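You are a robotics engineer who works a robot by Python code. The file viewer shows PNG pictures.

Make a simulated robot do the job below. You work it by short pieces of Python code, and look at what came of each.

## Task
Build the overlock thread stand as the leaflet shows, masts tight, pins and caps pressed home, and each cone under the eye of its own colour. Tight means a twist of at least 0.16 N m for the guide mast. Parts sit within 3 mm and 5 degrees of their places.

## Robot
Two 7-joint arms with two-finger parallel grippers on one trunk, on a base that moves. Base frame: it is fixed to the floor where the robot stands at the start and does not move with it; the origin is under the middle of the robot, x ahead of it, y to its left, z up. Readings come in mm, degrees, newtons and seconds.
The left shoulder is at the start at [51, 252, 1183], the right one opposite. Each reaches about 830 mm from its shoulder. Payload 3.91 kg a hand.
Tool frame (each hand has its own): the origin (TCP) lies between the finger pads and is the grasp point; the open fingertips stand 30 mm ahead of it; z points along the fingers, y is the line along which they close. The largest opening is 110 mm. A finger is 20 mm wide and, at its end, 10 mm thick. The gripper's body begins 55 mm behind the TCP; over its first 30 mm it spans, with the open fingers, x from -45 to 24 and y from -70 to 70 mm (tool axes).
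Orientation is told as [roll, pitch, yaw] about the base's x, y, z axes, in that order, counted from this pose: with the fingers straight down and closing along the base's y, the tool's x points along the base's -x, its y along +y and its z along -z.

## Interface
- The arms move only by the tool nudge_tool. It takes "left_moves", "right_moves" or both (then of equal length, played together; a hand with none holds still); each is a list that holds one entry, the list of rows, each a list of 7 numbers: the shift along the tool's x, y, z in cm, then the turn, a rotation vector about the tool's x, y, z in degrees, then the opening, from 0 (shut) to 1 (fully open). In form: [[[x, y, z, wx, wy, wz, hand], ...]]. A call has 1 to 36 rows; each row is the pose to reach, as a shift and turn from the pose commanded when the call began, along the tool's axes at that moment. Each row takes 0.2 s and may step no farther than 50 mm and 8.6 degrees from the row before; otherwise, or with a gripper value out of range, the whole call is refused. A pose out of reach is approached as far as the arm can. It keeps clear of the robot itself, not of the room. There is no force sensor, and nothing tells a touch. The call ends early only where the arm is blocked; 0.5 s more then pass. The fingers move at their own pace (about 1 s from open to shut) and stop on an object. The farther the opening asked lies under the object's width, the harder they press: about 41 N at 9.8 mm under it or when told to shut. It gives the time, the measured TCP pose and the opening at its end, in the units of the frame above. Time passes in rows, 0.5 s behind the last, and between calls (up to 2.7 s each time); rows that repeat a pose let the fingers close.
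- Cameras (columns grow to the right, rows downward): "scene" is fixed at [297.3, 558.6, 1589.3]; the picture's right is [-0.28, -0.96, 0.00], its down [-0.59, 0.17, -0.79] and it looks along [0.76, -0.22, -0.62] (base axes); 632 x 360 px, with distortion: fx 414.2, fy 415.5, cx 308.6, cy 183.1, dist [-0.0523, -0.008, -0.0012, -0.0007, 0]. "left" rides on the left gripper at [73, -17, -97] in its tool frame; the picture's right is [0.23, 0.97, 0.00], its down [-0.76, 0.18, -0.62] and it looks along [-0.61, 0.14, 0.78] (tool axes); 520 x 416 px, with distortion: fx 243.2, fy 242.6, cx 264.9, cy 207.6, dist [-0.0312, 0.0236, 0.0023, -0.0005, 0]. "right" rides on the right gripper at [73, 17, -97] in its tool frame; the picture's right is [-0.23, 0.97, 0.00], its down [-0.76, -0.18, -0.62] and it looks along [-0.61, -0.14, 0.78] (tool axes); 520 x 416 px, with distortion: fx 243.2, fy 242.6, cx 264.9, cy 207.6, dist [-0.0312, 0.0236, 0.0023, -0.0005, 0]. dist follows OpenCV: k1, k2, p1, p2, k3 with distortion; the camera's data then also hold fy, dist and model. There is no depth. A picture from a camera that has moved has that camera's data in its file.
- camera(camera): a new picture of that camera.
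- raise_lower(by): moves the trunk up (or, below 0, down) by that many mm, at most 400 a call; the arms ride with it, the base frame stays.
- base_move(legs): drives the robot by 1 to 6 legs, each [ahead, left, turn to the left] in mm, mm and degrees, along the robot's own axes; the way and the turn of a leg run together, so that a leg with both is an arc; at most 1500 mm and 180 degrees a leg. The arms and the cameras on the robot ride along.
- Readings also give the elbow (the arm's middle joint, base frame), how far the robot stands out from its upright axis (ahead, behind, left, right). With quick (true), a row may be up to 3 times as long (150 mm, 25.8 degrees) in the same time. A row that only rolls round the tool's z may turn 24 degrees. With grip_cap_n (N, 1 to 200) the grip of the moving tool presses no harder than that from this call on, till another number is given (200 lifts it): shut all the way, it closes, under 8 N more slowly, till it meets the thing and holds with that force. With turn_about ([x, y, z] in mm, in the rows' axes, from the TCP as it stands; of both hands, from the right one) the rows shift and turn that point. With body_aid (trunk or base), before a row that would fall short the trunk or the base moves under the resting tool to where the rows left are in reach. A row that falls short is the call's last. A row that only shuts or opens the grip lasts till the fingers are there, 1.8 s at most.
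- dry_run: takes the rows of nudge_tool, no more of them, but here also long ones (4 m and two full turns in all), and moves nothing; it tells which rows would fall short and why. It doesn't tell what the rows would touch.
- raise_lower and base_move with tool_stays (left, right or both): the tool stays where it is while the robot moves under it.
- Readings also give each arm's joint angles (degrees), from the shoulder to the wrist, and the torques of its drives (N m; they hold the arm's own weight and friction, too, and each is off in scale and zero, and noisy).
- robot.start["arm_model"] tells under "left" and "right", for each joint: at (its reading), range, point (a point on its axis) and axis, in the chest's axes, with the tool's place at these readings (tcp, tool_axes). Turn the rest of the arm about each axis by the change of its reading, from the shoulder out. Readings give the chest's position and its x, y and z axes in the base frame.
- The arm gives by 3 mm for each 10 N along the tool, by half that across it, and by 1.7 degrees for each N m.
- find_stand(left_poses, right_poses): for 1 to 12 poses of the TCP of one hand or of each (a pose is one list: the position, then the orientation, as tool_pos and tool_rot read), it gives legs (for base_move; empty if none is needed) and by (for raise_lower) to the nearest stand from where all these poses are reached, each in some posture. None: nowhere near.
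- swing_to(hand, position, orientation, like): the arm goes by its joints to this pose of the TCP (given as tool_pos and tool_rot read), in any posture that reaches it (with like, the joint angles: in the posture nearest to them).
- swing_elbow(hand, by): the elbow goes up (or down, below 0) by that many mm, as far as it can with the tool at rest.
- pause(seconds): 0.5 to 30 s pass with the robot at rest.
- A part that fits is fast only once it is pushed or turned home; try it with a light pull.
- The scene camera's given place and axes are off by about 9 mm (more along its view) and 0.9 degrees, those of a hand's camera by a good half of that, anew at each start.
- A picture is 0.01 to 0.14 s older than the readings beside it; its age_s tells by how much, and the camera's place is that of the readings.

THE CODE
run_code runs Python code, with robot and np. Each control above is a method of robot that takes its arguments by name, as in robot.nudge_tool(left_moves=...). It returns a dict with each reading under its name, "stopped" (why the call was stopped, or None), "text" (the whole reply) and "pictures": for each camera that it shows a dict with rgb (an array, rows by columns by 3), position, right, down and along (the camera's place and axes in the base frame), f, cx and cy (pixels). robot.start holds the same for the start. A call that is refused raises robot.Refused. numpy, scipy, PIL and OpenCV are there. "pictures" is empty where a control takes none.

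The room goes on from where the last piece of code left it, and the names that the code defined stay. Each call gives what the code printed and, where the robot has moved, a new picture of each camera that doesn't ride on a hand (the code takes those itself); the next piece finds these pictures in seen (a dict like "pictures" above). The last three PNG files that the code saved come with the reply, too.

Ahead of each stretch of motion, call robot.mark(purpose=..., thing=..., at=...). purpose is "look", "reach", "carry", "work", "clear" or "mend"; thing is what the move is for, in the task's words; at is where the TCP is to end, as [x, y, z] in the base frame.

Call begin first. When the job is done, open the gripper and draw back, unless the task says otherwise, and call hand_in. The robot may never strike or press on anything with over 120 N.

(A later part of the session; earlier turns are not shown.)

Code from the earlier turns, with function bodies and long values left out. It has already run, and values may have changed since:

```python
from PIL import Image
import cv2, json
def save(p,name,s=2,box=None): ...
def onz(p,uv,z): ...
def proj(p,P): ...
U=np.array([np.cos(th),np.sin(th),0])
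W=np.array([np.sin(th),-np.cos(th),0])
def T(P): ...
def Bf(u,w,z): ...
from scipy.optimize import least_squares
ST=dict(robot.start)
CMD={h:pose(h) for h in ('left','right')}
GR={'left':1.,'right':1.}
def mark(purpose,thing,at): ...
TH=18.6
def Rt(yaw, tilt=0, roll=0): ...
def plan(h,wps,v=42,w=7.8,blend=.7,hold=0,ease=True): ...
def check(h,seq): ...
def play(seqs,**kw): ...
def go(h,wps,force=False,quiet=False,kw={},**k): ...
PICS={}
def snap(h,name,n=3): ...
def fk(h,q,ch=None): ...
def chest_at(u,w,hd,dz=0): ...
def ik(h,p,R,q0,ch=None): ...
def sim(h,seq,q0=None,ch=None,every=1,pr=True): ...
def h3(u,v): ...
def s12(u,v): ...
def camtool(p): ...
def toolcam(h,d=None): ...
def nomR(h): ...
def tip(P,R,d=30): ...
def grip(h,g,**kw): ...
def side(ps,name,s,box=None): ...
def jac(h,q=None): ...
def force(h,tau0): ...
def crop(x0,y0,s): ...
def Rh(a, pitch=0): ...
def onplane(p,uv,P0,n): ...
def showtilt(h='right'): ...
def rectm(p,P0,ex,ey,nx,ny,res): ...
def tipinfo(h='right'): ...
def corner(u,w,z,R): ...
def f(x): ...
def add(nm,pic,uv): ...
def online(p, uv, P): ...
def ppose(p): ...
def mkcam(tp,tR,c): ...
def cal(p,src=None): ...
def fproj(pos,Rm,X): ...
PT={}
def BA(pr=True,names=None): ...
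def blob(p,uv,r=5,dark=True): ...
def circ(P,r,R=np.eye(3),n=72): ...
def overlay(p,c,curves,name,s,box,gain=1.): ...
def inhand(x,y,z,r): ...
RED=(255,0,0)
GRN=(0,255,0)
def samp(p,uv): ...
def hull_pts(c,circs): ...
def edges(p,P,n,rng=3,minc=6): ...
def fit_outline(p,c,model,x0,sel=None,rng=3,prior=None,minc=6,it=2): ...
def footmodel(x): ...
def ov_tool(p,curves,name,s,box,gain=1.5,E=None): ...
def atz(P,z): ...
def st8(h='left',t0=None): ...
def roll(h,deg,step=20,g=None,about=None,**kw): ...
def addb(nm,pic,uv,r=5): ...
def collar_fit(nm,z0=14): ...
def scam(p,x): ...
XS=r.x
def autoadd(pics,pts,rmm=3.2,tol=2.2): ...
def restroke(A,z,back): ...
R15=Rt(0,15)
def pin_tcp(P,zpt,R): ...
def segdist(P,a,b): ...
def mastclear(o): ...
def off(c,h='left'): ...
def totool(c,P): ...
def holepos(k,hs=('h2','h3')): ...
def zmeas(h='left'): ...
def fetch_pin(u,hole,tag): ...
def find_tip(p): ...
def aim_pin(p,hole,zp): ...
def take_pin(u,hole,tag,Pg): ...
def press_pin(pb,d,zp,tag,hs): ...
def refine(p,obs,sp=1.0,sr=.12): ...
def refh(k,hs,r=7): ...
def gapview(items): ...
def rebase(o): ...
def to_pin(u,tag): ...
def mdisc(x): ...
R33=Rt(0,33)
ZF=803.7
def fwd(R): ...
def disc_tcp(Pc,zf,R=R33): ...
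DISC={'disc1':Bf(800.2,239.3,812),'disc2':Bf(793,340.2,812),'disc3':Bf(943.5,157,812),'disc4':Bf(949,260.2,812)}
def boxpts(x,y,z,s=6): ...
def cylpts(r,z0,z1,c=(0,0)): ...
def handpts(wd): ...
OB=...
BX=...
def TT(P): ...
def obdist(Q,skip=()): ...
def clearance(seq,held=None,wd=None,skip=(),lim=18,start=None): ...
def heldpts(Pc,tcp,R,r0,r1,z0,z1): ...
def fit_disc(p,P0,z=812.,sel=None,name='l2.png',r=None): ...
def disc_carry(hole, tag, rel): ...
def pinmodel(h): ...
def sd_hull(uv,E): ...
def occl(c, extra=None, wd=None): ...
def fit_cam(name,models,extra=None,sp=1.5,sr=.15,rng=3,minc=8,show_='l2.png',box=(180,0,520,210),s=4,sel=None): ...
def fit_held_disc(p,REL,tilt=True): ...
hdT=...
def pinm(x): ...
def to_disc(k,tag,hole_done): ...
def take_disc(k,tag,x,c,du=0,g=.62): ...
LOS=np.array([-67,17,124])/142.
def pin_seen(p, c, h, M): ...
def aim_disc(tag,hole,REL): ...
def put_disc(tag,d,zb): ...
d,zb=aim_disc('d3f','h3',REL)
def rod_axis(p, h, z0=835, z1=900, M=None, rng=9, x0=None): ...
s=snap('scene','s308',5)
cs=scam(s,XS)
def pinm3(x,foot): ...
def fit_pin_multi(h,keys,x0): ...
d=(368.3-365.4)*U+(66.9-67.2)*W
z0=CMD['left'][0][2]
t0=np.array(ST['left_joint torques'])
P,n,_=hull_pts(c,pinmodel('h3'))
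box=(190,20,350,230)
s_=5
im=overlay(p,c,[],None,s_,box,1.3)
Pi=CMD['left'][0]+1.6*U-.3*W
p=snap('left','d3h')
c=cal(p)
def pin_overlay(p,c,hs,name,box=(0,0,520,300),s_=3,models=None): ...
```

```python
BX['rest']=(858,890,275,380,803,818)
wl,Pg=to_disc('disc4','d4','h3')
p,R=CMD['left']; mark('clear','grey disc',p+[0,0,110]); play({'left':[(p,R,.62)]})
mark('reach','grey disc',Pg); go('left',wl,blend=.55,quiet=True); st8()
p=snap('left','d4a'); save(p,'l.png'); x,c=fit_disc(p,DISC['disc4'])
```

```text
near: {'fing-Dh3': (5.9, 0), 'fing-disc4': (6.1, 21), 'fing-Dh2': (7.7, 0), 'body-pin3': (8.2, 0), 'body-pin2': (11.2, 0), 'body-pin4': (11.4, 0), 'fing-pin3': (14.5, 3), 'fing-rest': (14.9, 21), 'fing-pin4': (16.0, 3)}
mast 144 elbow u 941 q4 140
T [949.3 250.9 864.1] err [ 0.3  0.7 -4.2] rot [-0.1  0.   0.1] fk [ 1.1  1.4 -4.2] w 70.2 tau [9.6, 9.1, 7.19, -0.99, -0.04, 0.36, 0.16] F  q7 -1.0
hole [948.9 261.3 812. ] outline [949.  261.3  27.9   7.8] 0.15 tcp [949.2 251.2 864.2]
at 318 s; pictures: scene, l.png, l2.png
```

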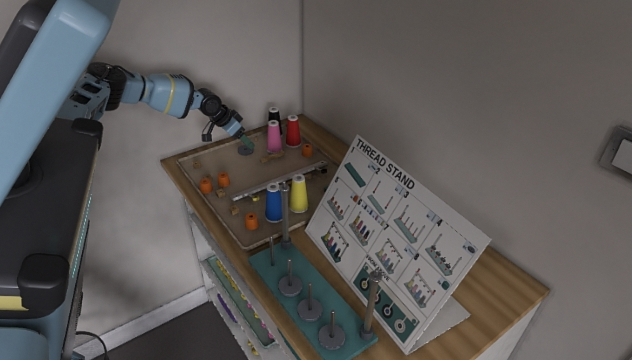

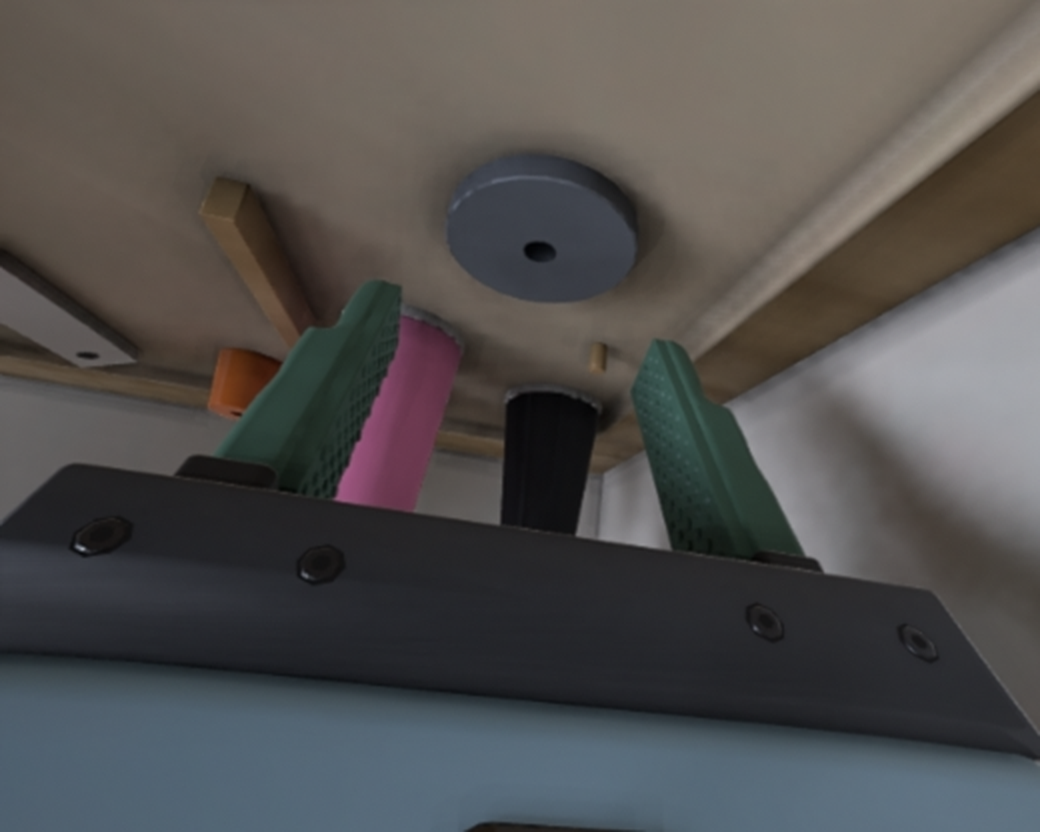

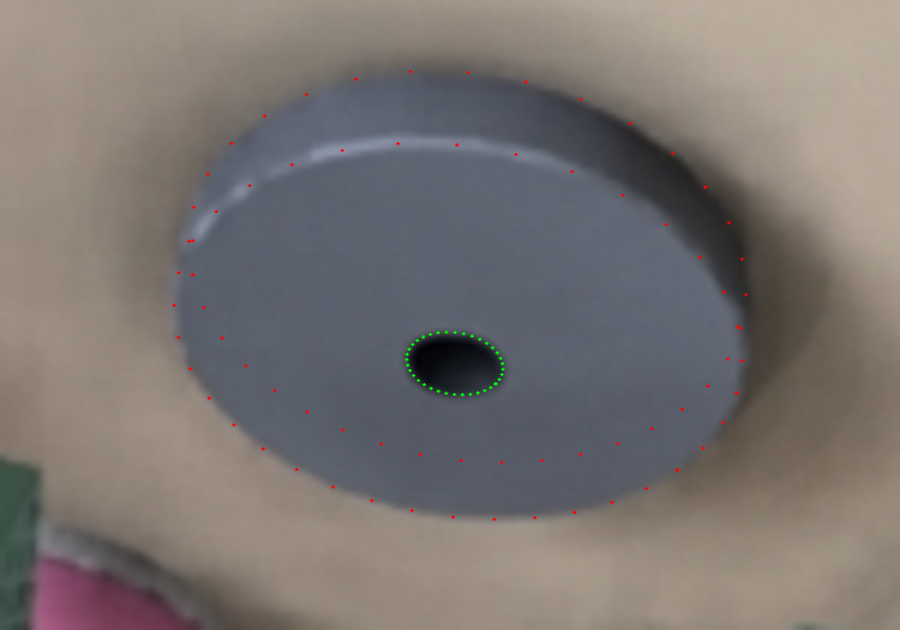

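```python
def take_disc(k,tag,x,c,du=0,g=.62):
    DISC[k]=Bf(x[0],x[1],812); Pg=disc_tcp(DISC[k],ZF)+du*U; o=off(c); o[2]=np.clip(o[2],1.,3.8)
    mark('reach','grey disc',Pg); t0=np.array(ST['left_joint torques'])
    go('left',[(Pg+o,R33,g,11)],quiet=True); st8(t0=t0)
    p=snap('left',tag+'d'); x,c=fit_disc(p,DISC[k],name=None); save(p,'l3.png',3,(150,90,400,240))
    r=T(Bf(x[0],x[1],812))-T(c['tp']); print('disc-tcp',r)
    assert abs(r[0])<4 and 7<r[1]<14.5 and -26<r[2]<-21.5, 'not at the grasp'
    play({'left':[(*CMD['left'],.40)]},grip_cap_n=25); print('width',ST['left_width']); assert 51<ST['left_width']<56.5
    p=snap('left',tag+'e'); REL,n,_=fit_held_disc(p,np.array([3.0,-.1,24.9])); print('REL',REL,n); return REL
p=snap('left','d4b'); x,c=fit_disc(p,DISC['disc4'],name=None)
REL=take_disc('disc4','d4',x,c)+1.6*LOS; OB.pop('disc4',None)
wl,Ph=disc_carry('h4','disc4',R33@REL)
mark('carry','grey disc',atz(Ph,848.5)); go('left',wl,blend=.6,quiet=True); st8()
d,zb=aim_disc('d4f','h4',REL)
```

```text
hole [948.9 261.3 812. ] outline [949.  261.2  27.9   7.8] 0.14 tcp [949.2 251.2 864.2]
T [950.3 250.  834.1] err [ 1.5 -0.2 -5. ] rot [-0.1 -0.   0.1] fk [ 0.8  1.2 -2.7] w 68.1 tau [9.79, 10.34, 6.88, -0.97, -0.02, 0.28, 0.15] F [ 0.1 -2.1  2.2] q7 -4.0
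hole [949.5 258.5 812. ] outline [949.9 257.9  27.4   7.3] 0.13 tcp [950.5 250.1 834.6]
disc-tcp [ -0.6   7.9 -22.6]
width 55.1
held [-0.  -2.7 -0.1 -0.1 -0. ] 0.12 hole px [263.  167.6] [263.7 167.7]
REL [ 5.3 -0.1 23.5] [-0.5 -0.  -0.8]
near: {}
T [447.8  57.1 962.5] err [ 3.3  1.  -0.6] rot [-0.1 -0.   0.2] fk [ 2.1  1.1 -0.1] w 55.1 tau [14.06, 1.96, 7.39, 1.76, -0.54, -0.08, 0.09] F  q7 102.9
held [-0.2 -1.7  0.8  0.3 -0. ] 0.13 hole px [262.4 167.5] [263.9 167.4]
REL [ 4.9  0.1 24.7] disc [447.4  67.2 938.8] pin foot u,w, top u [445.1  64.6 445.8] 0.24
d [-1.7 -2.1  0. ]
at 324 s; pictures: scene, l3.png, l.png
```

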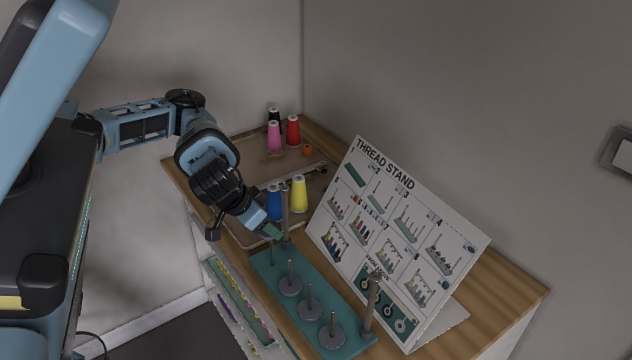

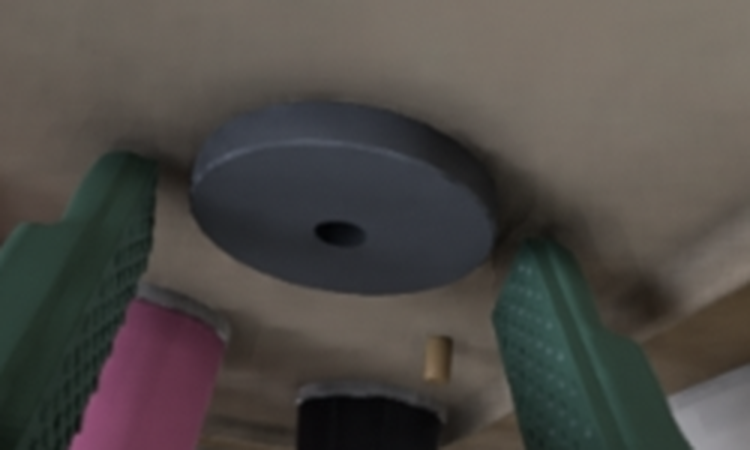

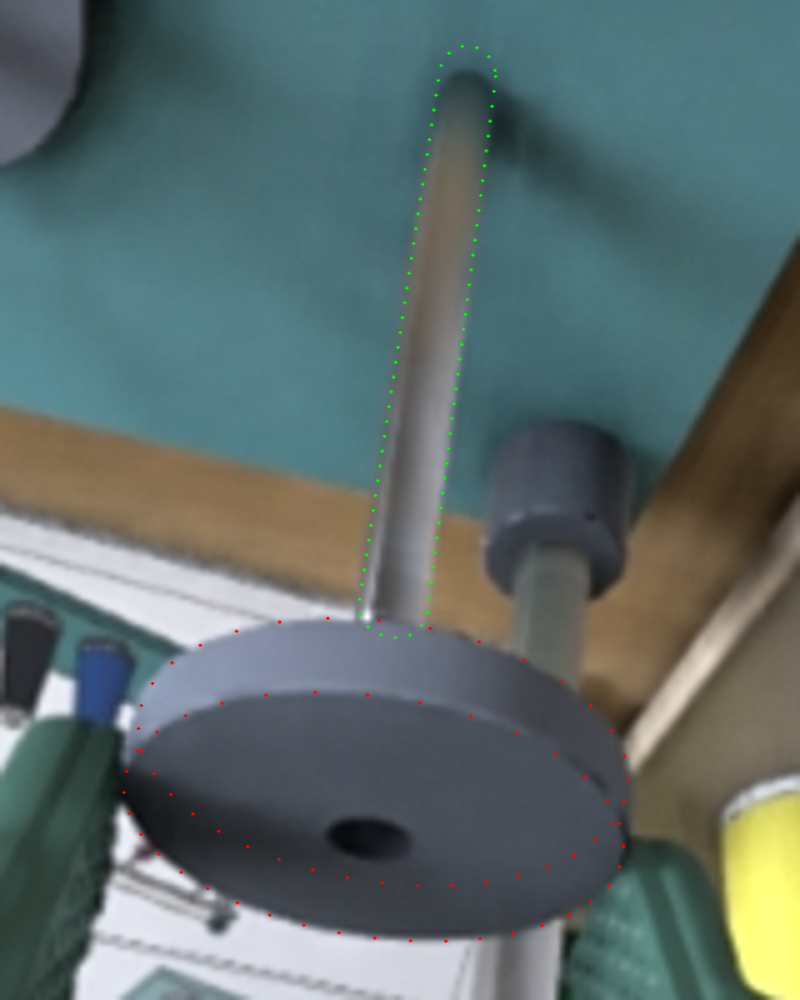

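```python
def lean(h,keys,z0=824,z1=905,pr=True):
    A=[];b=[]
    for k in keys:
        p=PICS[k]; c=cal(p); M=occl(c,hdT if k[0]=='d' else None); o,n=rod_axis(p,h,z0,z1,M)
        if len(o)<5: print(k,'few'); continue
        r=least_squares(lambda y:y[0]+y[1]*(o[:,0]-817.4)/95-o[:,1],[0,0],loss='cauchy',f_scale=.2)
        if pr: print(k,'n',np.round([n@U,n@W],2),'foot',r.x[0].round(2),'lean',r.x[1].round(2),'res',np.median(np.abs(r.fun)).round(2),len(o))
        A.append([n@U,n@W]); b.append(r.x[1])
    x=np.linalg.lstsq(np.array(A),np.array(b),rcond=None)[0]; print(h,'lean u,w',x.round(2)); return x
lean('h4',['d2f','d2g','d2h','d3f','d3g','d3g2','d3h','d4f'])
lean('h3',['q4b','q4e','d1f','d1g','d1h','d2f','d2g','d2h','d3f'])
p=PICS['d4f']; c=cal(p); M=occl(c,hdT); sel=lambda P,n:~M[np.clip(P[:,1].round().astype(int),0,415),np.clip(P[:,0].round().astype(int),0,519)]&(P[:,1]>4)
x,res,E=fit_outline(p,c,lambda y:pinm([y[0],y[1],y[2],y[1]]),[445,68,445.5],sel=sel,rng=2,it=2,prior=lambda y:np.array([y[2]-y[0]])*.1); print(x,res)
pin_overlay(p,c,None,'l.png',(100,0,400,200),5,[pinm([x[0],x[1],x[2],x[1]]),pinmodel('h3'),[circ(Bf(481,127.9,817.4),13),circ(Bf(481,127.9,840),13)]])
```

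```text
d2f n [ 0.6 -0.8] foot -0.05 lean -2.69 res 0.22 11
d2g n [ 0.6 -0.8] foot 0.37 lean -1.63 res 0.24 10
d2h few
d3f n [ 0.8 -0.6] foot -1.01 lean 1.1 res 0.19 14
d3g n [ 0.8 -0.6] foot 0.13 lean -0.24 res 0.41 14
d3g2 n [ 0.8 -0.6] foot -0.85 lean -0.45 res 0.27 14
d3h few
d4f n [ 1.  -0.1] foot 0.66 lean 0.96 res 0.05 14
h4 lean u,w [2.  3.2]
q4b n [0.8 0.6] foot 1.5 lean 3.32 res 0.03 14
q4e n [0.8 0.6] foot 0.7 lean 3.45 res 0.05 14
d1f n [ 0.6 -0.8] foot -0.09 lean 2.1 res 0.19 14
d1g n [ 0.6 -0.8] foot 0.61 lean -0.4 res 0.29 8
d1h few
d2f n [ 0.8 -0.6] foot -0.43 lean 3.38 res 0.13 14
d2g n [ 0.8 -0.6] foot 0.29 lean 5.34 res 1.2 14
d2h few
d3f n [ 1.  -0.1] foot -0.55 lean 4.47 res 0.12 14
h3 lean u,w [4.4 0.5]
[445.5  67.7 446.3] 0.28129477048084706
at 324 s; pictures: l.png
```

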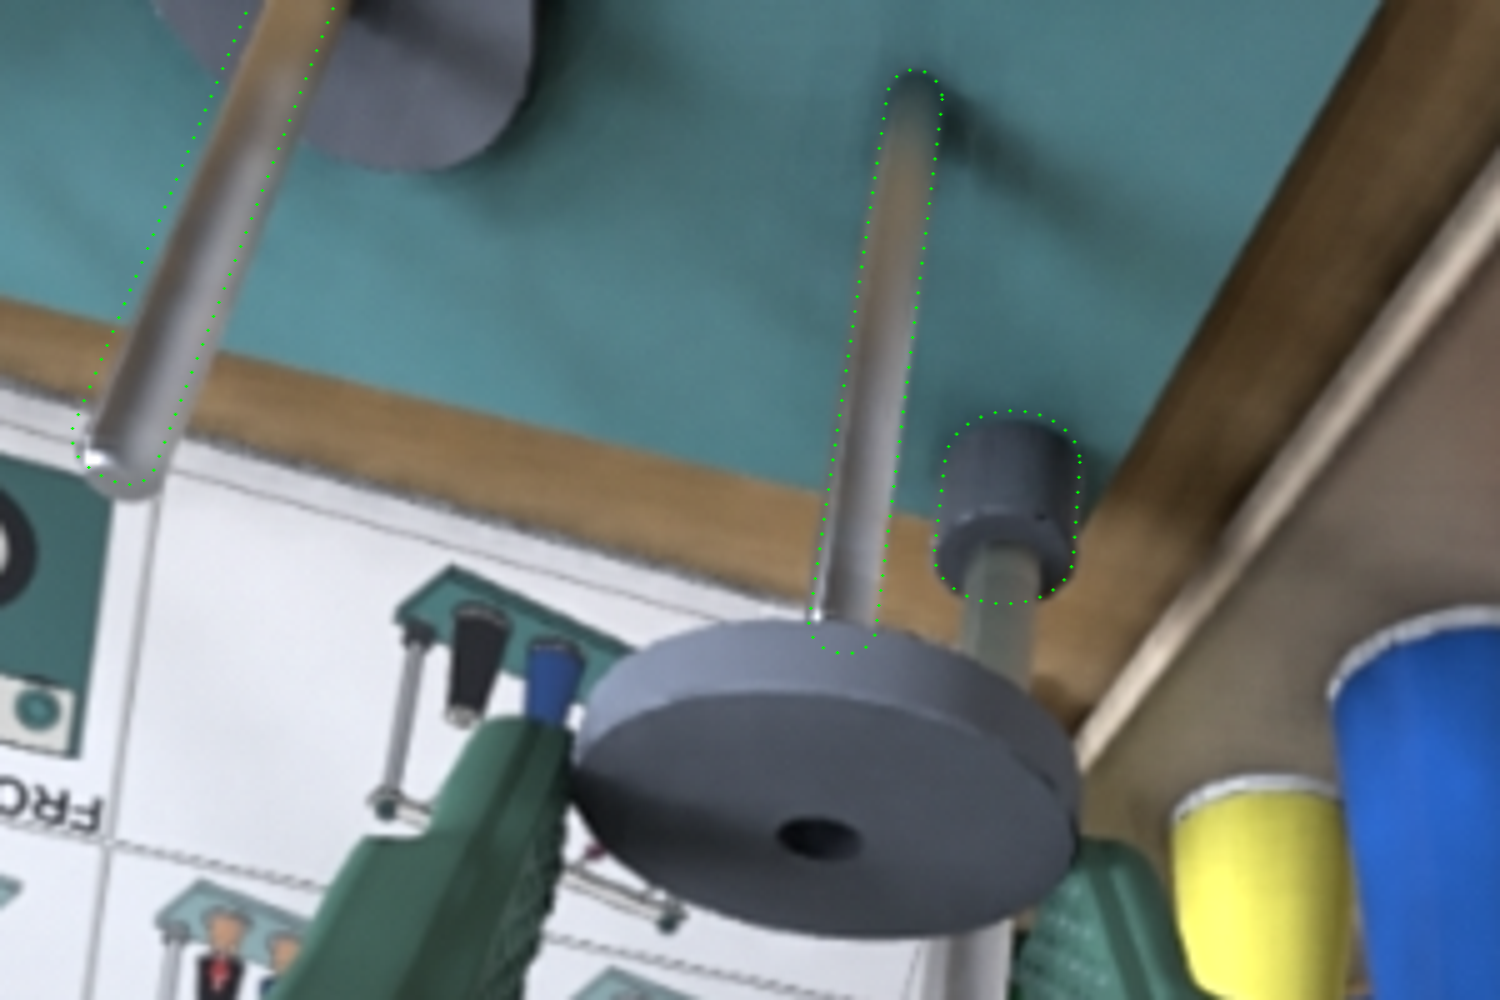

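```python
ims=[]
for k in ['d2f','d3f','d3g','d3g2']:
    p=PICS[k]; c=cal(p); m=pinm([445.0,67.0,445.0,67.0]); P,n,_=hull_pts(c,m); x0,y0=P.min(0)-14; x1,y1=P.max(0)+14
    box=(int(max(x0,0)),int(max(y0,0)),int(min(x1,520)),int(y1)); s_=6
    im=overlay(p,c,[],None,s_,box,1.3)
    for q in (P[::3]+.5-np.array(box[:2]))*s_-.5: cv2.circle(im,(int(q[0]*16),int(q[1]*16)),16,GRN,-1,cv2.LINE_AA,4)
    ims.append(np.pad(im,((0,950-im.shape[0]),(0,0),(0,0))))
Image.fromarray(np.concatenate(ims,1)).save('l.png')
s=snap('scene','s324',5); cs=scam(s,XS)
ims=[overlay(PICS[k],cs,[(circ(atz(PT[h],912.4),4),RED) for h in ['h1','h2','h3','h4']]+[(circ(PT[h],4),GRN) for h in ['h1','h2','h3','h4']],None,14,(260,228,300,295),1.6) for k in ['s269','s324']]
Image.fromarray(np.concatenate(ims,1)).save('s.png')
```

```text
Traceback (most recent call last):
  File "code142", line 8, in <module>
    ims.append(np.pad(im,((0,950-im.shape[0]),(0,0),(0,0))))
               ~~~~~~^^^^^^^^^^^^^^^^^^^^^^^^^^^^^^^^^^^^^^
ValueError: index can't contain negative values
at 324 s; pictures: none, as the robot has not moved
```

```python
ims=[]
for k in ['d2f','d3f','d3g','d3g2']:
    p=PICS[k]; c=cal(p); m=pinm([445.0,67.0,445.0,67.0]); P,n,_=hull_pts(c,m); x0,y0=P.min(0)-14; x1,y1=P.max(0)+14
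    box=(int(max(x0,0)),int(max(y0,0)),int(min(x1,520)),int(y1)); s_=6
    im=overlay(p,c,[],None,s_,box,1.3)
    for q in (P[::3]+.5-np.array(box[:2]))*s_-.5: cv2.circle(im,(int(q[0]*16),int(q[1]*16)),16,GRN,-1,cv2.LINE_AA,4)
    ims.append(np.pad(im,((0,1100-im.shape[0]),(0,0),(0,0))))
Image.fromarray(np.concatenate(ims,1)).save('l.png')
s=snap('scene','s324',5); cs=scam(s,XS)
ims=[overlay(PICS[k],cs,[(circ(atz(PT[h],912.4),4),RED) for h in ['h1','h2','h3','h4']]+[(circ(PT[h],4),GRN) for h in ['h1','h2','h3','h4']],None,14,(260,228,300,295),1.6) for k in ['s269','s324']]
Image.fromarray(np.concatenate(ims,1)).save('s.png')
```

```text
at 324 s; pictures: l.png, s.png
```

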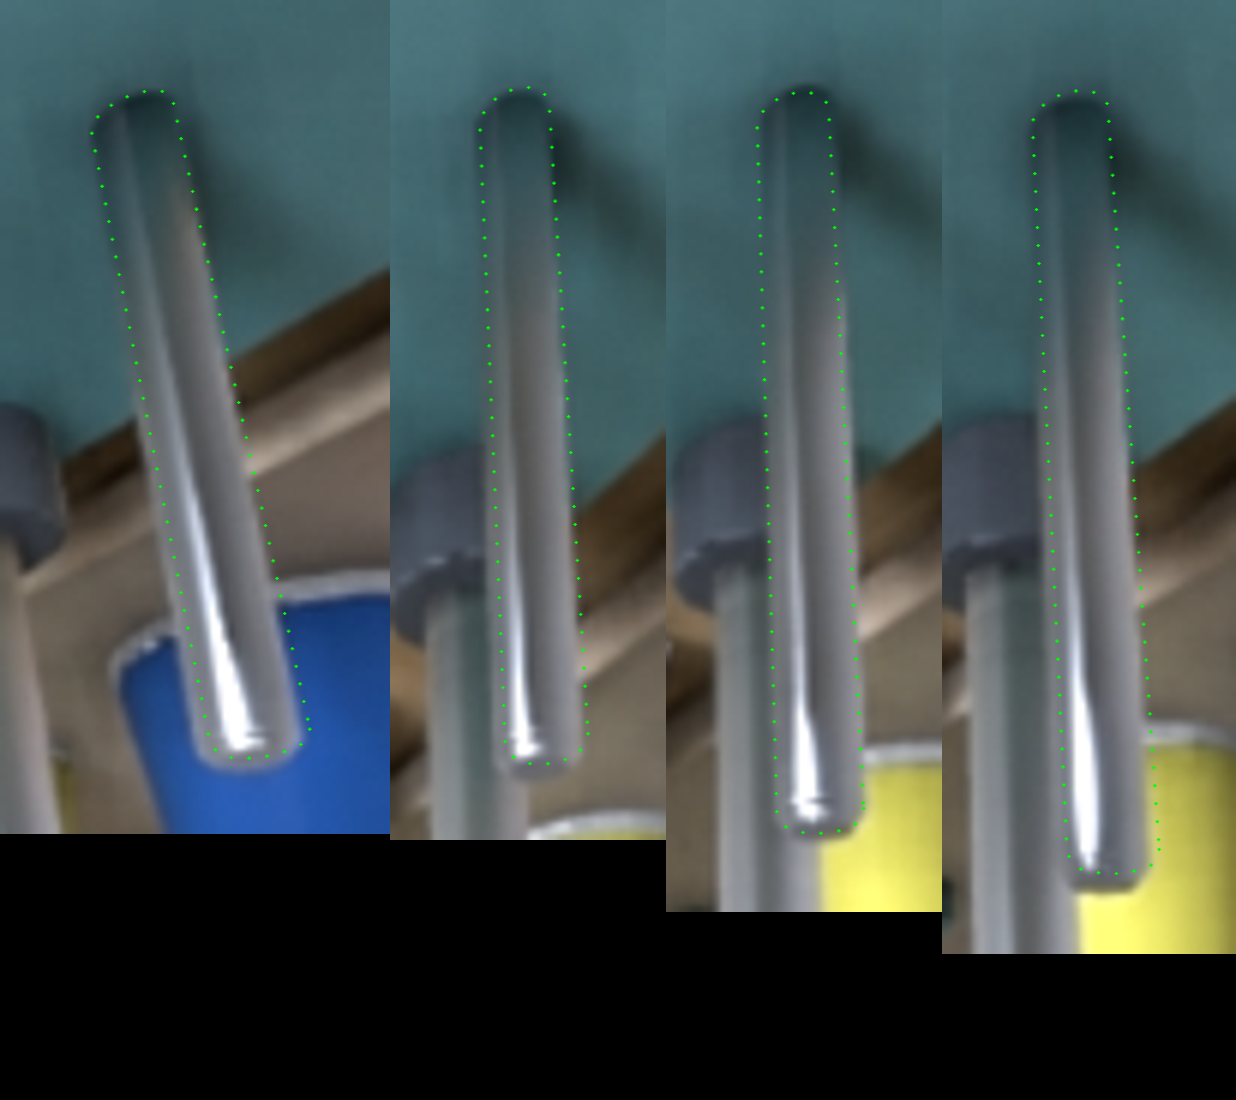

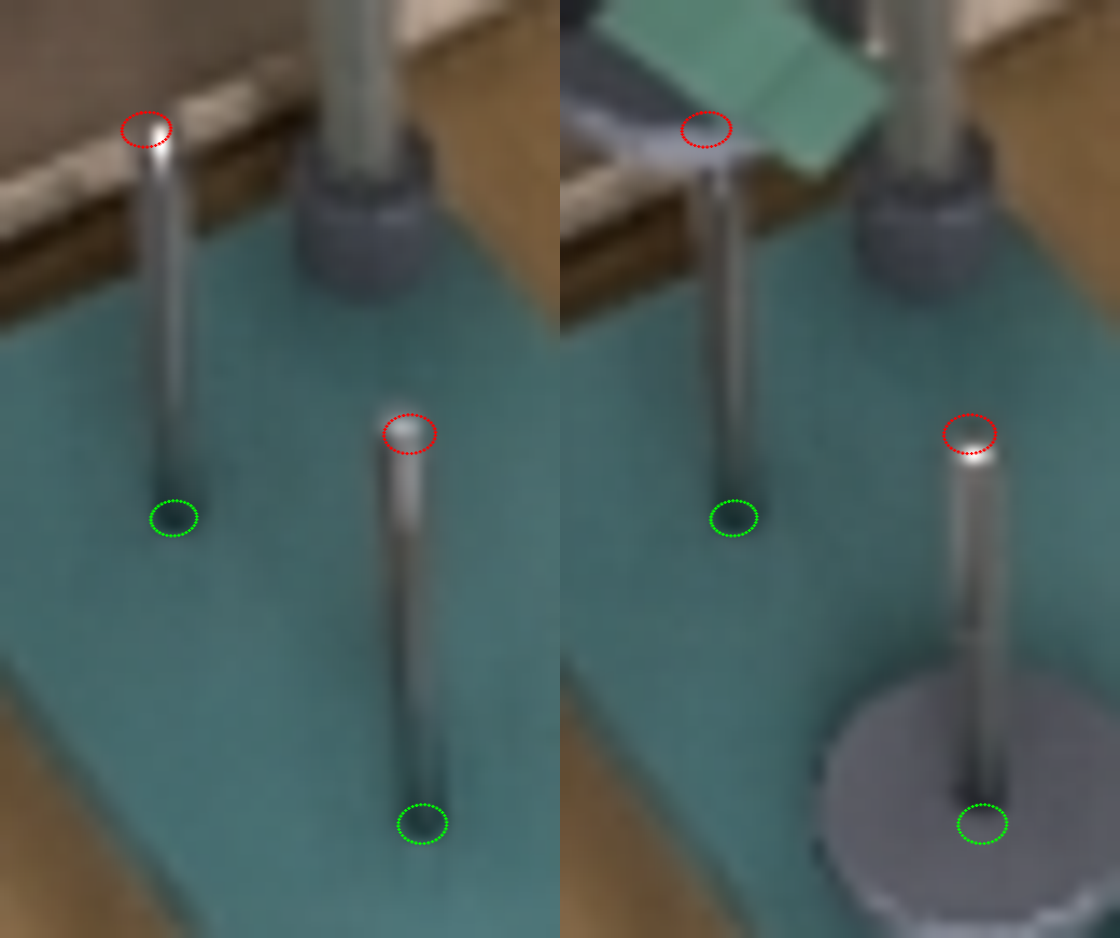

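```python
def put_disc(tag,d,zb,d2):
    Pi=CMD['left'][0]+d; z0=CMD['left'][0][2]; e0=zmeas()-z0
    mark('carry','grey disc',atz(Pi+d2,848.5)); t0=np.array(ST['left_joint torques'])
    go('left',[(atz(Pi,z0-(zb-917)),R33,None,8),(atz(Pi,z0-(zb-904)),R33,None,4)],blend=0,quiet=True); st8(t0=t0)
    p=snap('left',tag+'g'); save(p,'l3.png',5,(190,100,350,210)); e1=zmeas()-CMD['left'][0][2]; F=force('left',t0)
    r_,n_,mm=fit_held_disc(p,REL); print('e',round(e0,1),round(e1,1),'moved in hand',r_+1.6*LOS-REL)
    assert e1-e0<3 and F[2]>-8 and np.linalg.norm(r_+1.6*LOS-REL)<2.5, 'not on the pin'
    zc=848.8-np.clip(e1,-1.5,1); Pi=Pi+d2
    go('left',[(atz(Pi,918),R33,None,12),(atz(Pi,862),R33,None,22),(atz(Pi,zc),R33,None,9)],blend=.3,quiet=True); st8(t0=t0)
    p=snap('left',tag+'h'); pin_overlay(p,cal(p),['h2','h3','h4'],'l.png')
put_disc('d4',-1.1*U+1.8*W,zb,-.6*U-1.6*W)
```

```text
T [443.6  58.3 936.5] err [0.2 0.4 0.2] rot [-0.1 -0.   0.1] fk [0.3 0.4 0.3] w 55.1 tau [13.94, 2.31, 7.12, 2.98, -0.52, -0.14, 0.14] F [ 0.5 -1.3  1.3] q7 103.1
held [-0.2 -1.4  0.6  0.2  0. ] 0.13 hole px [257.  167.5] [263.8 167.4]
e -0.4 0.2 moved in hand [0.1 0.  0.1]
T [443.4  56.2 848.9] err [ 0.6 -0.   0.3] rot [-0.1 -0.1  0.1] fk [0.9 0.1 1.2] w 55.1 tau [12.02, 1.18, 6.32, 2.83, -0.29, 0.4, 0.12] F [-1.9 -1.3 -2.7] q7 105.1
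at 327 s; pictures: scene, l3.png, l.png
```

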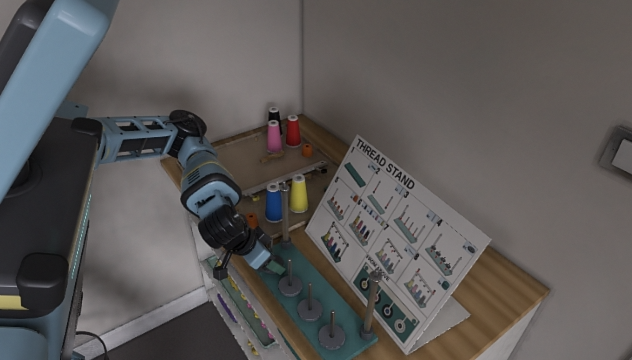

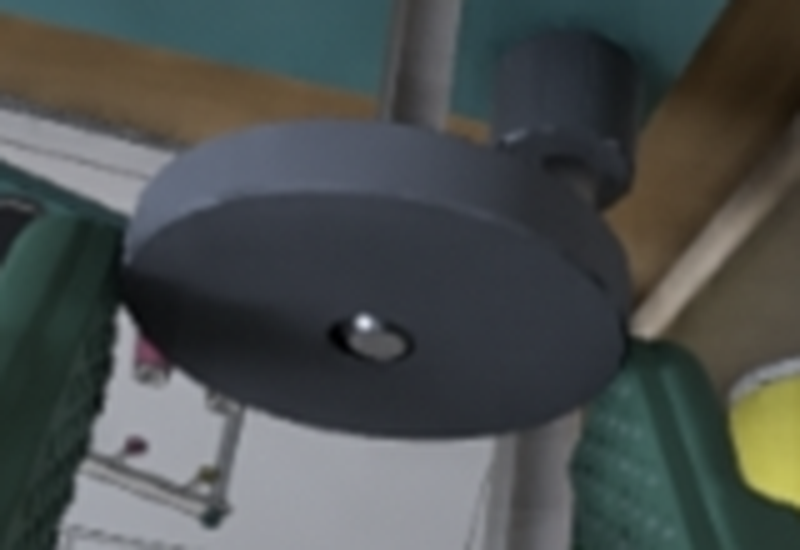

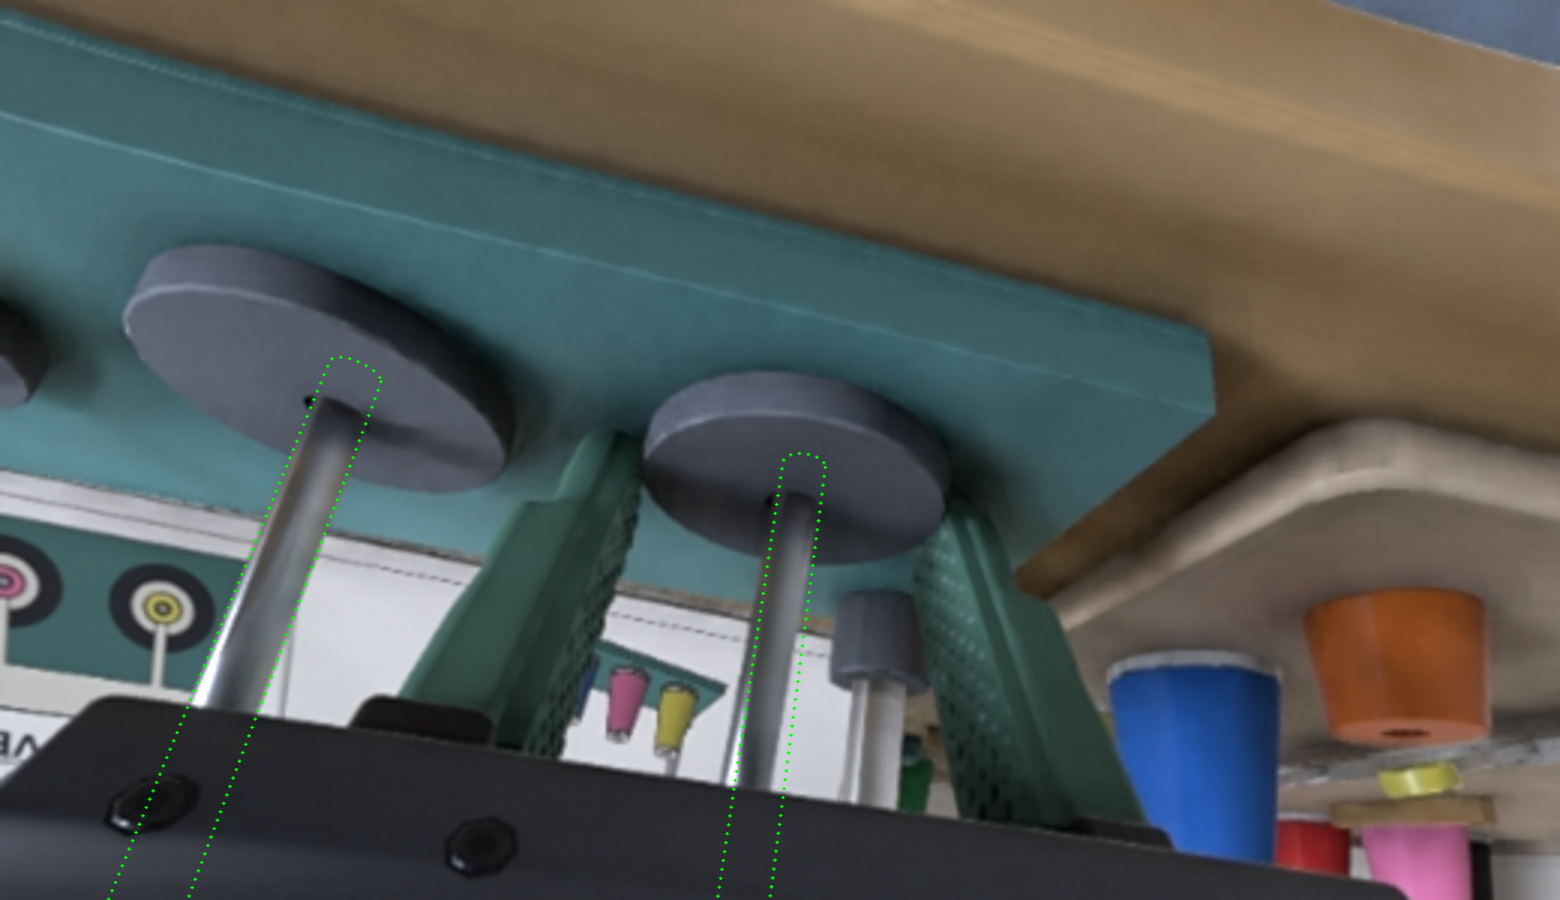

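```python
def mcone(u,w,r0,r1,z0,z1): return [circ(Bf(u,w,z0),r0),circ(Bf(u,w,z1),r1)]
def fit_multi(obs,model,x0,shift=.4,rng=3,minc=8,name='l.png',s_=5,extra=None,pad=12):
    x=np.array(x0,float); n=len(x); sh=np.zeros((len(obs),3))
    for it in range(4):
        Es=[]
        for i,k in enumerate(obs):
            p=PICS[k]; c=cal(p) if p['h']!='scene' else scam(p,XS); P,nn,_=hull_pts(c,[q+sh[i] for q in model(x)]); H_,W_=p['rgb'].shape[:2]
            kk=(P[:,0]>5)&(P[:,0]<W_-6)&(P[:,1]>5)&(P[:,1]<H_-6); P=P[kk];nn=nn[kk]
            if p['h']!='scene': M=occl(c,extra); kk=~M[P[:,1].astype(int),P[:,0].astype(int)]; P=P[kk];nn=nn[kk]
            E,ok=edges(p,P,nn,rng if it<2 else 1.8,minc); Es.append((c,E[ok]))
        def f(y):
            X=np.concatenate(model(y[:n])); return np.concatenate([sd_hull(proj(c,X+y[n+3*i:n+3*i+3]),E) for i,(c,E) in enumerate(Es)])
        r=least_squares(lambda y:np.r_[(lambda d:np.sign(d)*.4*np.sqrt(np.log1p((d/.4)**2)))(f(y)),y[n:]*shift],np.r_[x,sh.ravel()]); x=r.x[:n]; sh=r.x[n:].reshape(-1,3)
    print('fit',x.round(2),'res',np.median(np.abs(f(r.x))).round(2),'shifts',sh.round(1).tolist())
    if name:
        ims=[]
        for i,(c,E) in enumerate(Es):
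            m=[q+sh[i] for q in model(x)]; uv=proj(c,np.concatenate(m)); a=uv.min(0)-pad; b=uv.max(0)+pad
            ims.append(overlay(PICS[obs[i]],c,[(q,GRN) for q in m],None,s_,(int(a[0]),int(a[1]),int(b[0]),int(b[1])),1.4))
        H_=max(i.shape[0] for i in ims); Image.fromarray(np.concatenate([np.pad(i,((0,H_-i.shape[0]),(0,0),(0,0))) for i in ims],1)).save(name)
    return x
fit_multi(['q30','q40','q4a'],lambda x:mcone(x[0],x[1],x[2],x[3],x[4],x[5]),[824.6,117.6,20,16,803.7,837])
fit_multi(['q4b','q4e','d4h'],lambda x:mcone(x[0],x[1],x[2],x[3],x[4],x[5]),[610.2,98.3,20,16,803.7,837],name='l2.png')
fit_multi(['d4f','d3f','d3g'],lambda x:mcone(x[0],x[1],x[2],x[3],803.7,x[4]),[607.1,170,26,18,908.5],name='l3.png',extra=hdT)
```

```text
fit [826.1 117.5  19.3  15.7 805.9 837. ] res 0.18 shifts [[0.5, 0.2, 0.9], [-0.3, 0.1, -0.1], [-0.1, -0.3, -0.8]]
fit [611.3  98.2  19.3  15.6 805.4 836.9] res 0.23 shifts [[0.3, -0.0, 0.4], [-0.0, 0.2, -0.5], [-0.3, -0.2, 0.1]]
fit [608.8 171.7  27.7  17.1 909.8] res 0.08 shifts [[0.3, -0.4, 0.1], [-0.3, -0.2, 0.3], [-0.0, 0.6, -0.6]]
at 327 s; pictures: l.png, l2.png, l3.png
```

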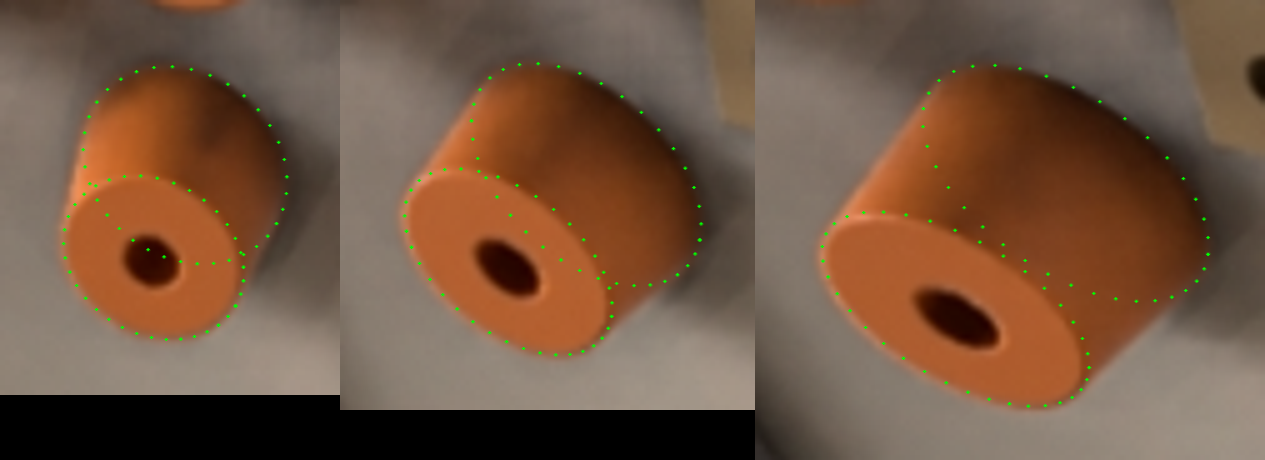

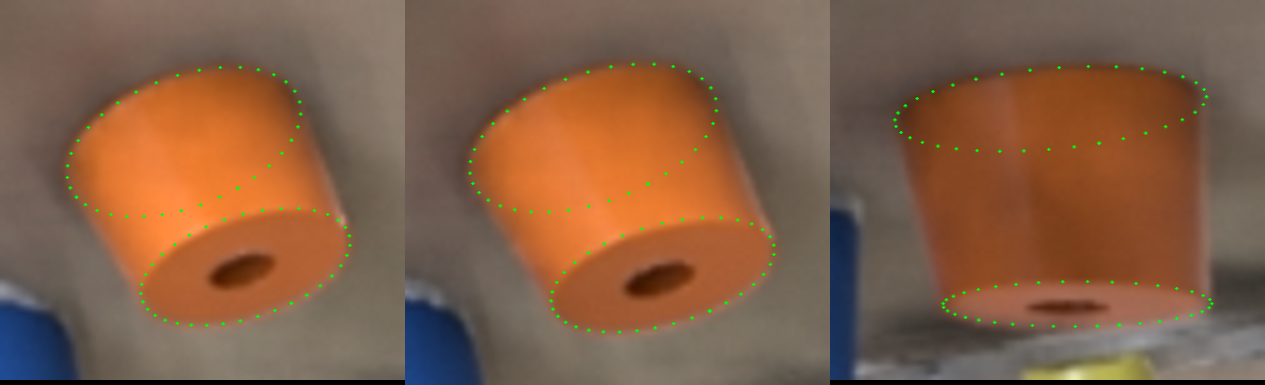

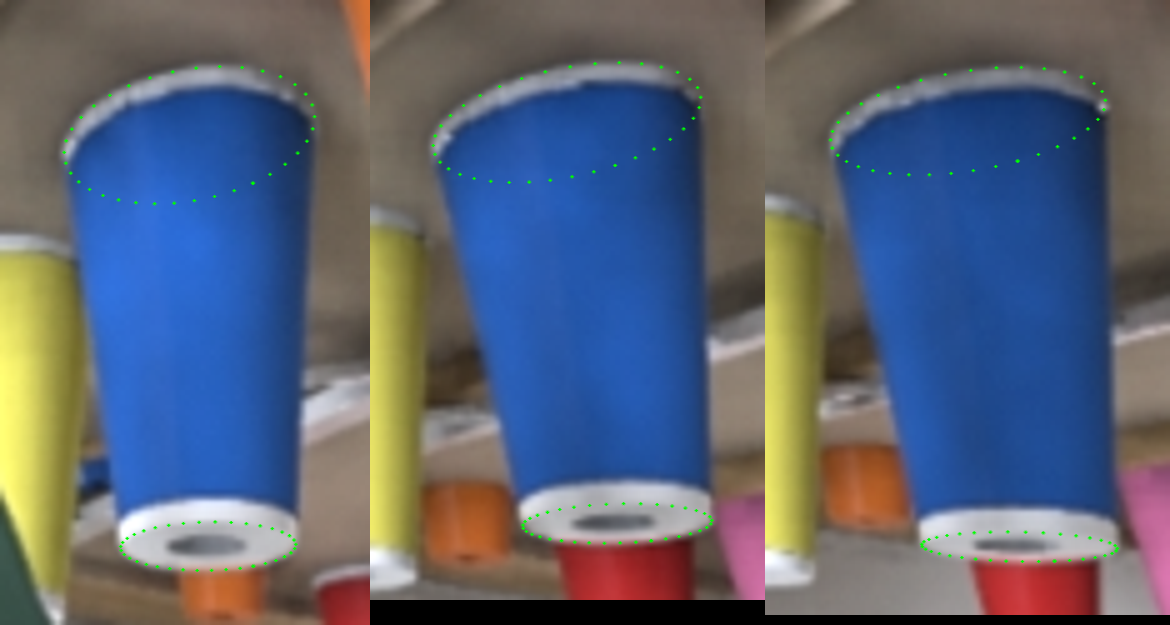

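```python
def rpy_of(yaw,tilt): 
    a=TH-90+yaw; return [0.,-float(tilt),float((a+180)%360-180)]
sh=fk('left',ST['left_joint angles'])[2][1]; print('shoulder',T(sh))
for nm,P,z in [('hold4',Bf(813.9,424.3,0),848),('black',Bf(986.5,399.4,0),890),('pink',Bf(903.5,347.9,0),890),('cap1',Bf(566,362,0),835)]:
    v=T(P)-T(sh); yaw=np.degrees(np.arctan2(v[0],v[1]))
    for tl in (15,25,33,45):
        R=Rt(yaw,tl); Q=atz(P-fwd(R)*(20*np.sin(np.radians(tl))),z); wr=Q-190*R[:,2]
        r=robot.find_stand(left_poses=[[*map(float,Q),*rpy_of(yaw,tl)]])
        print(nm,'yaw %.0f'%yaw,tl,'dist %.0f'%np.linalg.norm(wr-sh),r['text'][:150].replace('\n',' '))
```

```text
shoulder [ 625.6 -289.4 1187.6]
hold4 yaw 15 15 dist 701 legs: [[150.0, 75.0, 0.0]] by: -100.0
hold4 yaw 15 25 dist 671 legs: [[150.0, 75.0, 0.0]] by: 0.0
hold4 yaw 15 33 dist 649 legs: [[75.0, 75.0, 0.0]] by: -100.0
hold4 yaw 15 45 dist 624 legs: [[75.0, 75.0, 0.0]] by: -100.0
black yaw 28 15 dist 732 legs: [[150.0, 75.0, 0.0]] by: -100.0
black yaw 28 25 dist 700 legs: [[150.0, 75.0, 0.0]] by: -100.0
black yaw 28 33 dist 677 legs: [[150.0, 75.0, 0.0]] by: -100.0
black yaw 28 45 dist 650 legs: [[75.0, 75.0, 0.0]] by: -100.0
pink yaw 24 15 dist 651 legs: [[150.0, 75.0, 0.0]] by: 0.0
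pink yaw 24 25 dist 619 legs: [[75.0, 75.0, 0.0]] by: 0.0
pink yaw 24 33 dist 597 legs: [[75.0, 75.0, 0.0]] by: 0.0
pink yaw 24 45 dist 571 legs: [[75.0, 75.0, 0.0]] by: 0.0
cap1 yaw -5 15 dist 623 legs: [[75.0, 0.0, 0.0]] by: -100.0
cap1 yaw -5 25 dist 593 legs: [[75.0, 75.0, 0.0]] by: 0.0
cap1 yaw -5 33 dist 573 legs: [[75.0, 0.0, 0.0]] by: 0.0
cap1 yaw -5 45 dist 551 legs: [] by: -100.0
at 327 s; pictures: scene
```

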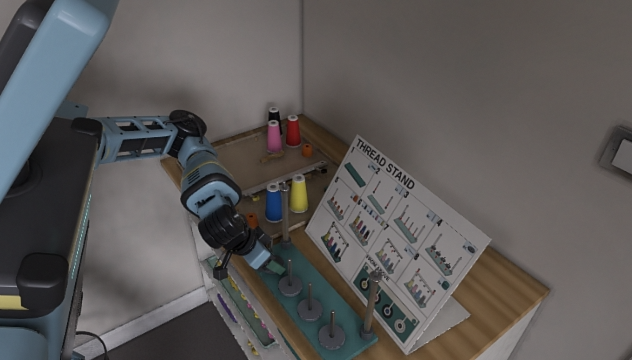

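```python
HOLD={'hold1':Bf(611.3,98.2,837),'hold2':Bf(826.1,117.5,837),'hold3':Bf(826.3,58.5,837),'hold4':Bf(814.5,425,837)}
OB['Dh4']=(*T(PT['h4'])[:2],28,28,817,825.5); OB['blue']=(608.8,171.7,28,17.5,803,910)
for k in ('yellow','pink','black','red','green'): OB[k]=(*OB[k][:2],28,17.5,803,910)
for i in range(4): OB['pin%d'%(i+1)]=(204.55+80*i,66.5,4,6,817,913)
def hold_tcp(P,zb,R=R15): return atz(P-6*fwd(R),zb+44.5)
p,R=CMD['left']; up,wp,_=T(p); Pg=hold_tcp(HOLD['hold1'],805)
wl=[(p+[0,0,30],R33,.62,24),(Bf(up+3,wp-8,940),Rt(0,29),.62,40),(Bf(up+35,46,968),Rt(0,24),.58),(Bf(545,62,960),Rt(0,18),.52),(Pg+[0,0,70]-8*U-6*W,R15,.5),(Pg+[0,0,45],R15,.5,25)]
g=GR['left']; GR['left']=.62; seq=plan('left',wl,blend=.55); GR['left']=g
clearance(seq+[(Pg,R15,.48)],start=(p,R,.62),skip=('plate',)); o=sim('left',seq,pr=False); print('q4',round(max(x[0][3] for x in o)))
```

```text
near: {'fing-Dh4': (4.3, 0), 'fing-Dh3': (6.1, 0), 'body-pin4': (6.1, 0), 'fing-hold1': (7.3, 10), 'body-pin3': (7.7, 0), 'fing-pin4': (12.6, 4)}
q4 135
at 327 s; pictures: none, as the robot has not moved
```

```python
def mhold(u,w,zb): return [circ(Bf(u,w,zb),19.3),circ(Bf(u,w,zb+31.7),15.65)]
def fit_hold(p,P0,zb=805.2,name='l2.png'):
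    c=cal(p); M=occl(c); sel=lambda P,n:~M[np.clip(P[:,1].round().astype(int),0,415),np.clip(P[:,0].round().astype(int),0,519)]&(P[:,1]>4)
    a=p['rgb']; mk=((a[...,0]>1.5*a[...,1])&(a[...,1]>1.3*a[...,2])&(a[...,0]>70)).astype(np.uint8); nl,lab,stt,cen=cv2.connectedComponentsWithStats(mk)
    uv=proj(c,atz(P0,zb+18))[0]; j=min([i for i in range(1,nl) if stt[i,4]>300],key=lambda i:np.linalg.norm(cen[i]-uv)); g0=T(onz(c,cen[j],zb+17))
    x,res,E=fit_outline(p,c,lambda y:mhold(*y),[g0[0],g0[1],zb],sel=sel,rng=3.5,it=4,prior=lambda y:np.array([(y[2]-zb)*1.5])); print('holder',x.round(2),round(res,2),'tcp',T(c['tp']))
    if name:
        u0,v0=np.round(uv).astype(int); overlay(p,c,[(q,GRN) for q in mhold(*x)],name,6,(u0-75,v0-55,u0+75,v0+55),1.3)
    return x,c
p,R=CMD['left']; mark('clear','grey disc',p+[0,0,110]); play({'left':[(p,R,.62)]})
mark('reach','orange holder',Pg); go('left',wl,blend=.55,quiet=True); st8()
p=snap('left','o1a'); save(p,'l.png'); x,c=fit_hold(p,HOLD['hold1'])
```

```text
T [611.6  90.5 895. ] err [ 0.3 -1.7  0.5] rot [-0.1  0.3 -0.3] fk [ 0.8 -1.7 -0.5] w 54.8 tau [11.09, 3.89, 7.44, 1.48, -0.12, -0.11, 0.1] F  q7 74.0
holder [610.6  97.3 806.5] 0.13 tcp [611.7  91.  895.1]
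at 331 s; pictures: scene, l.png, l2.png
```

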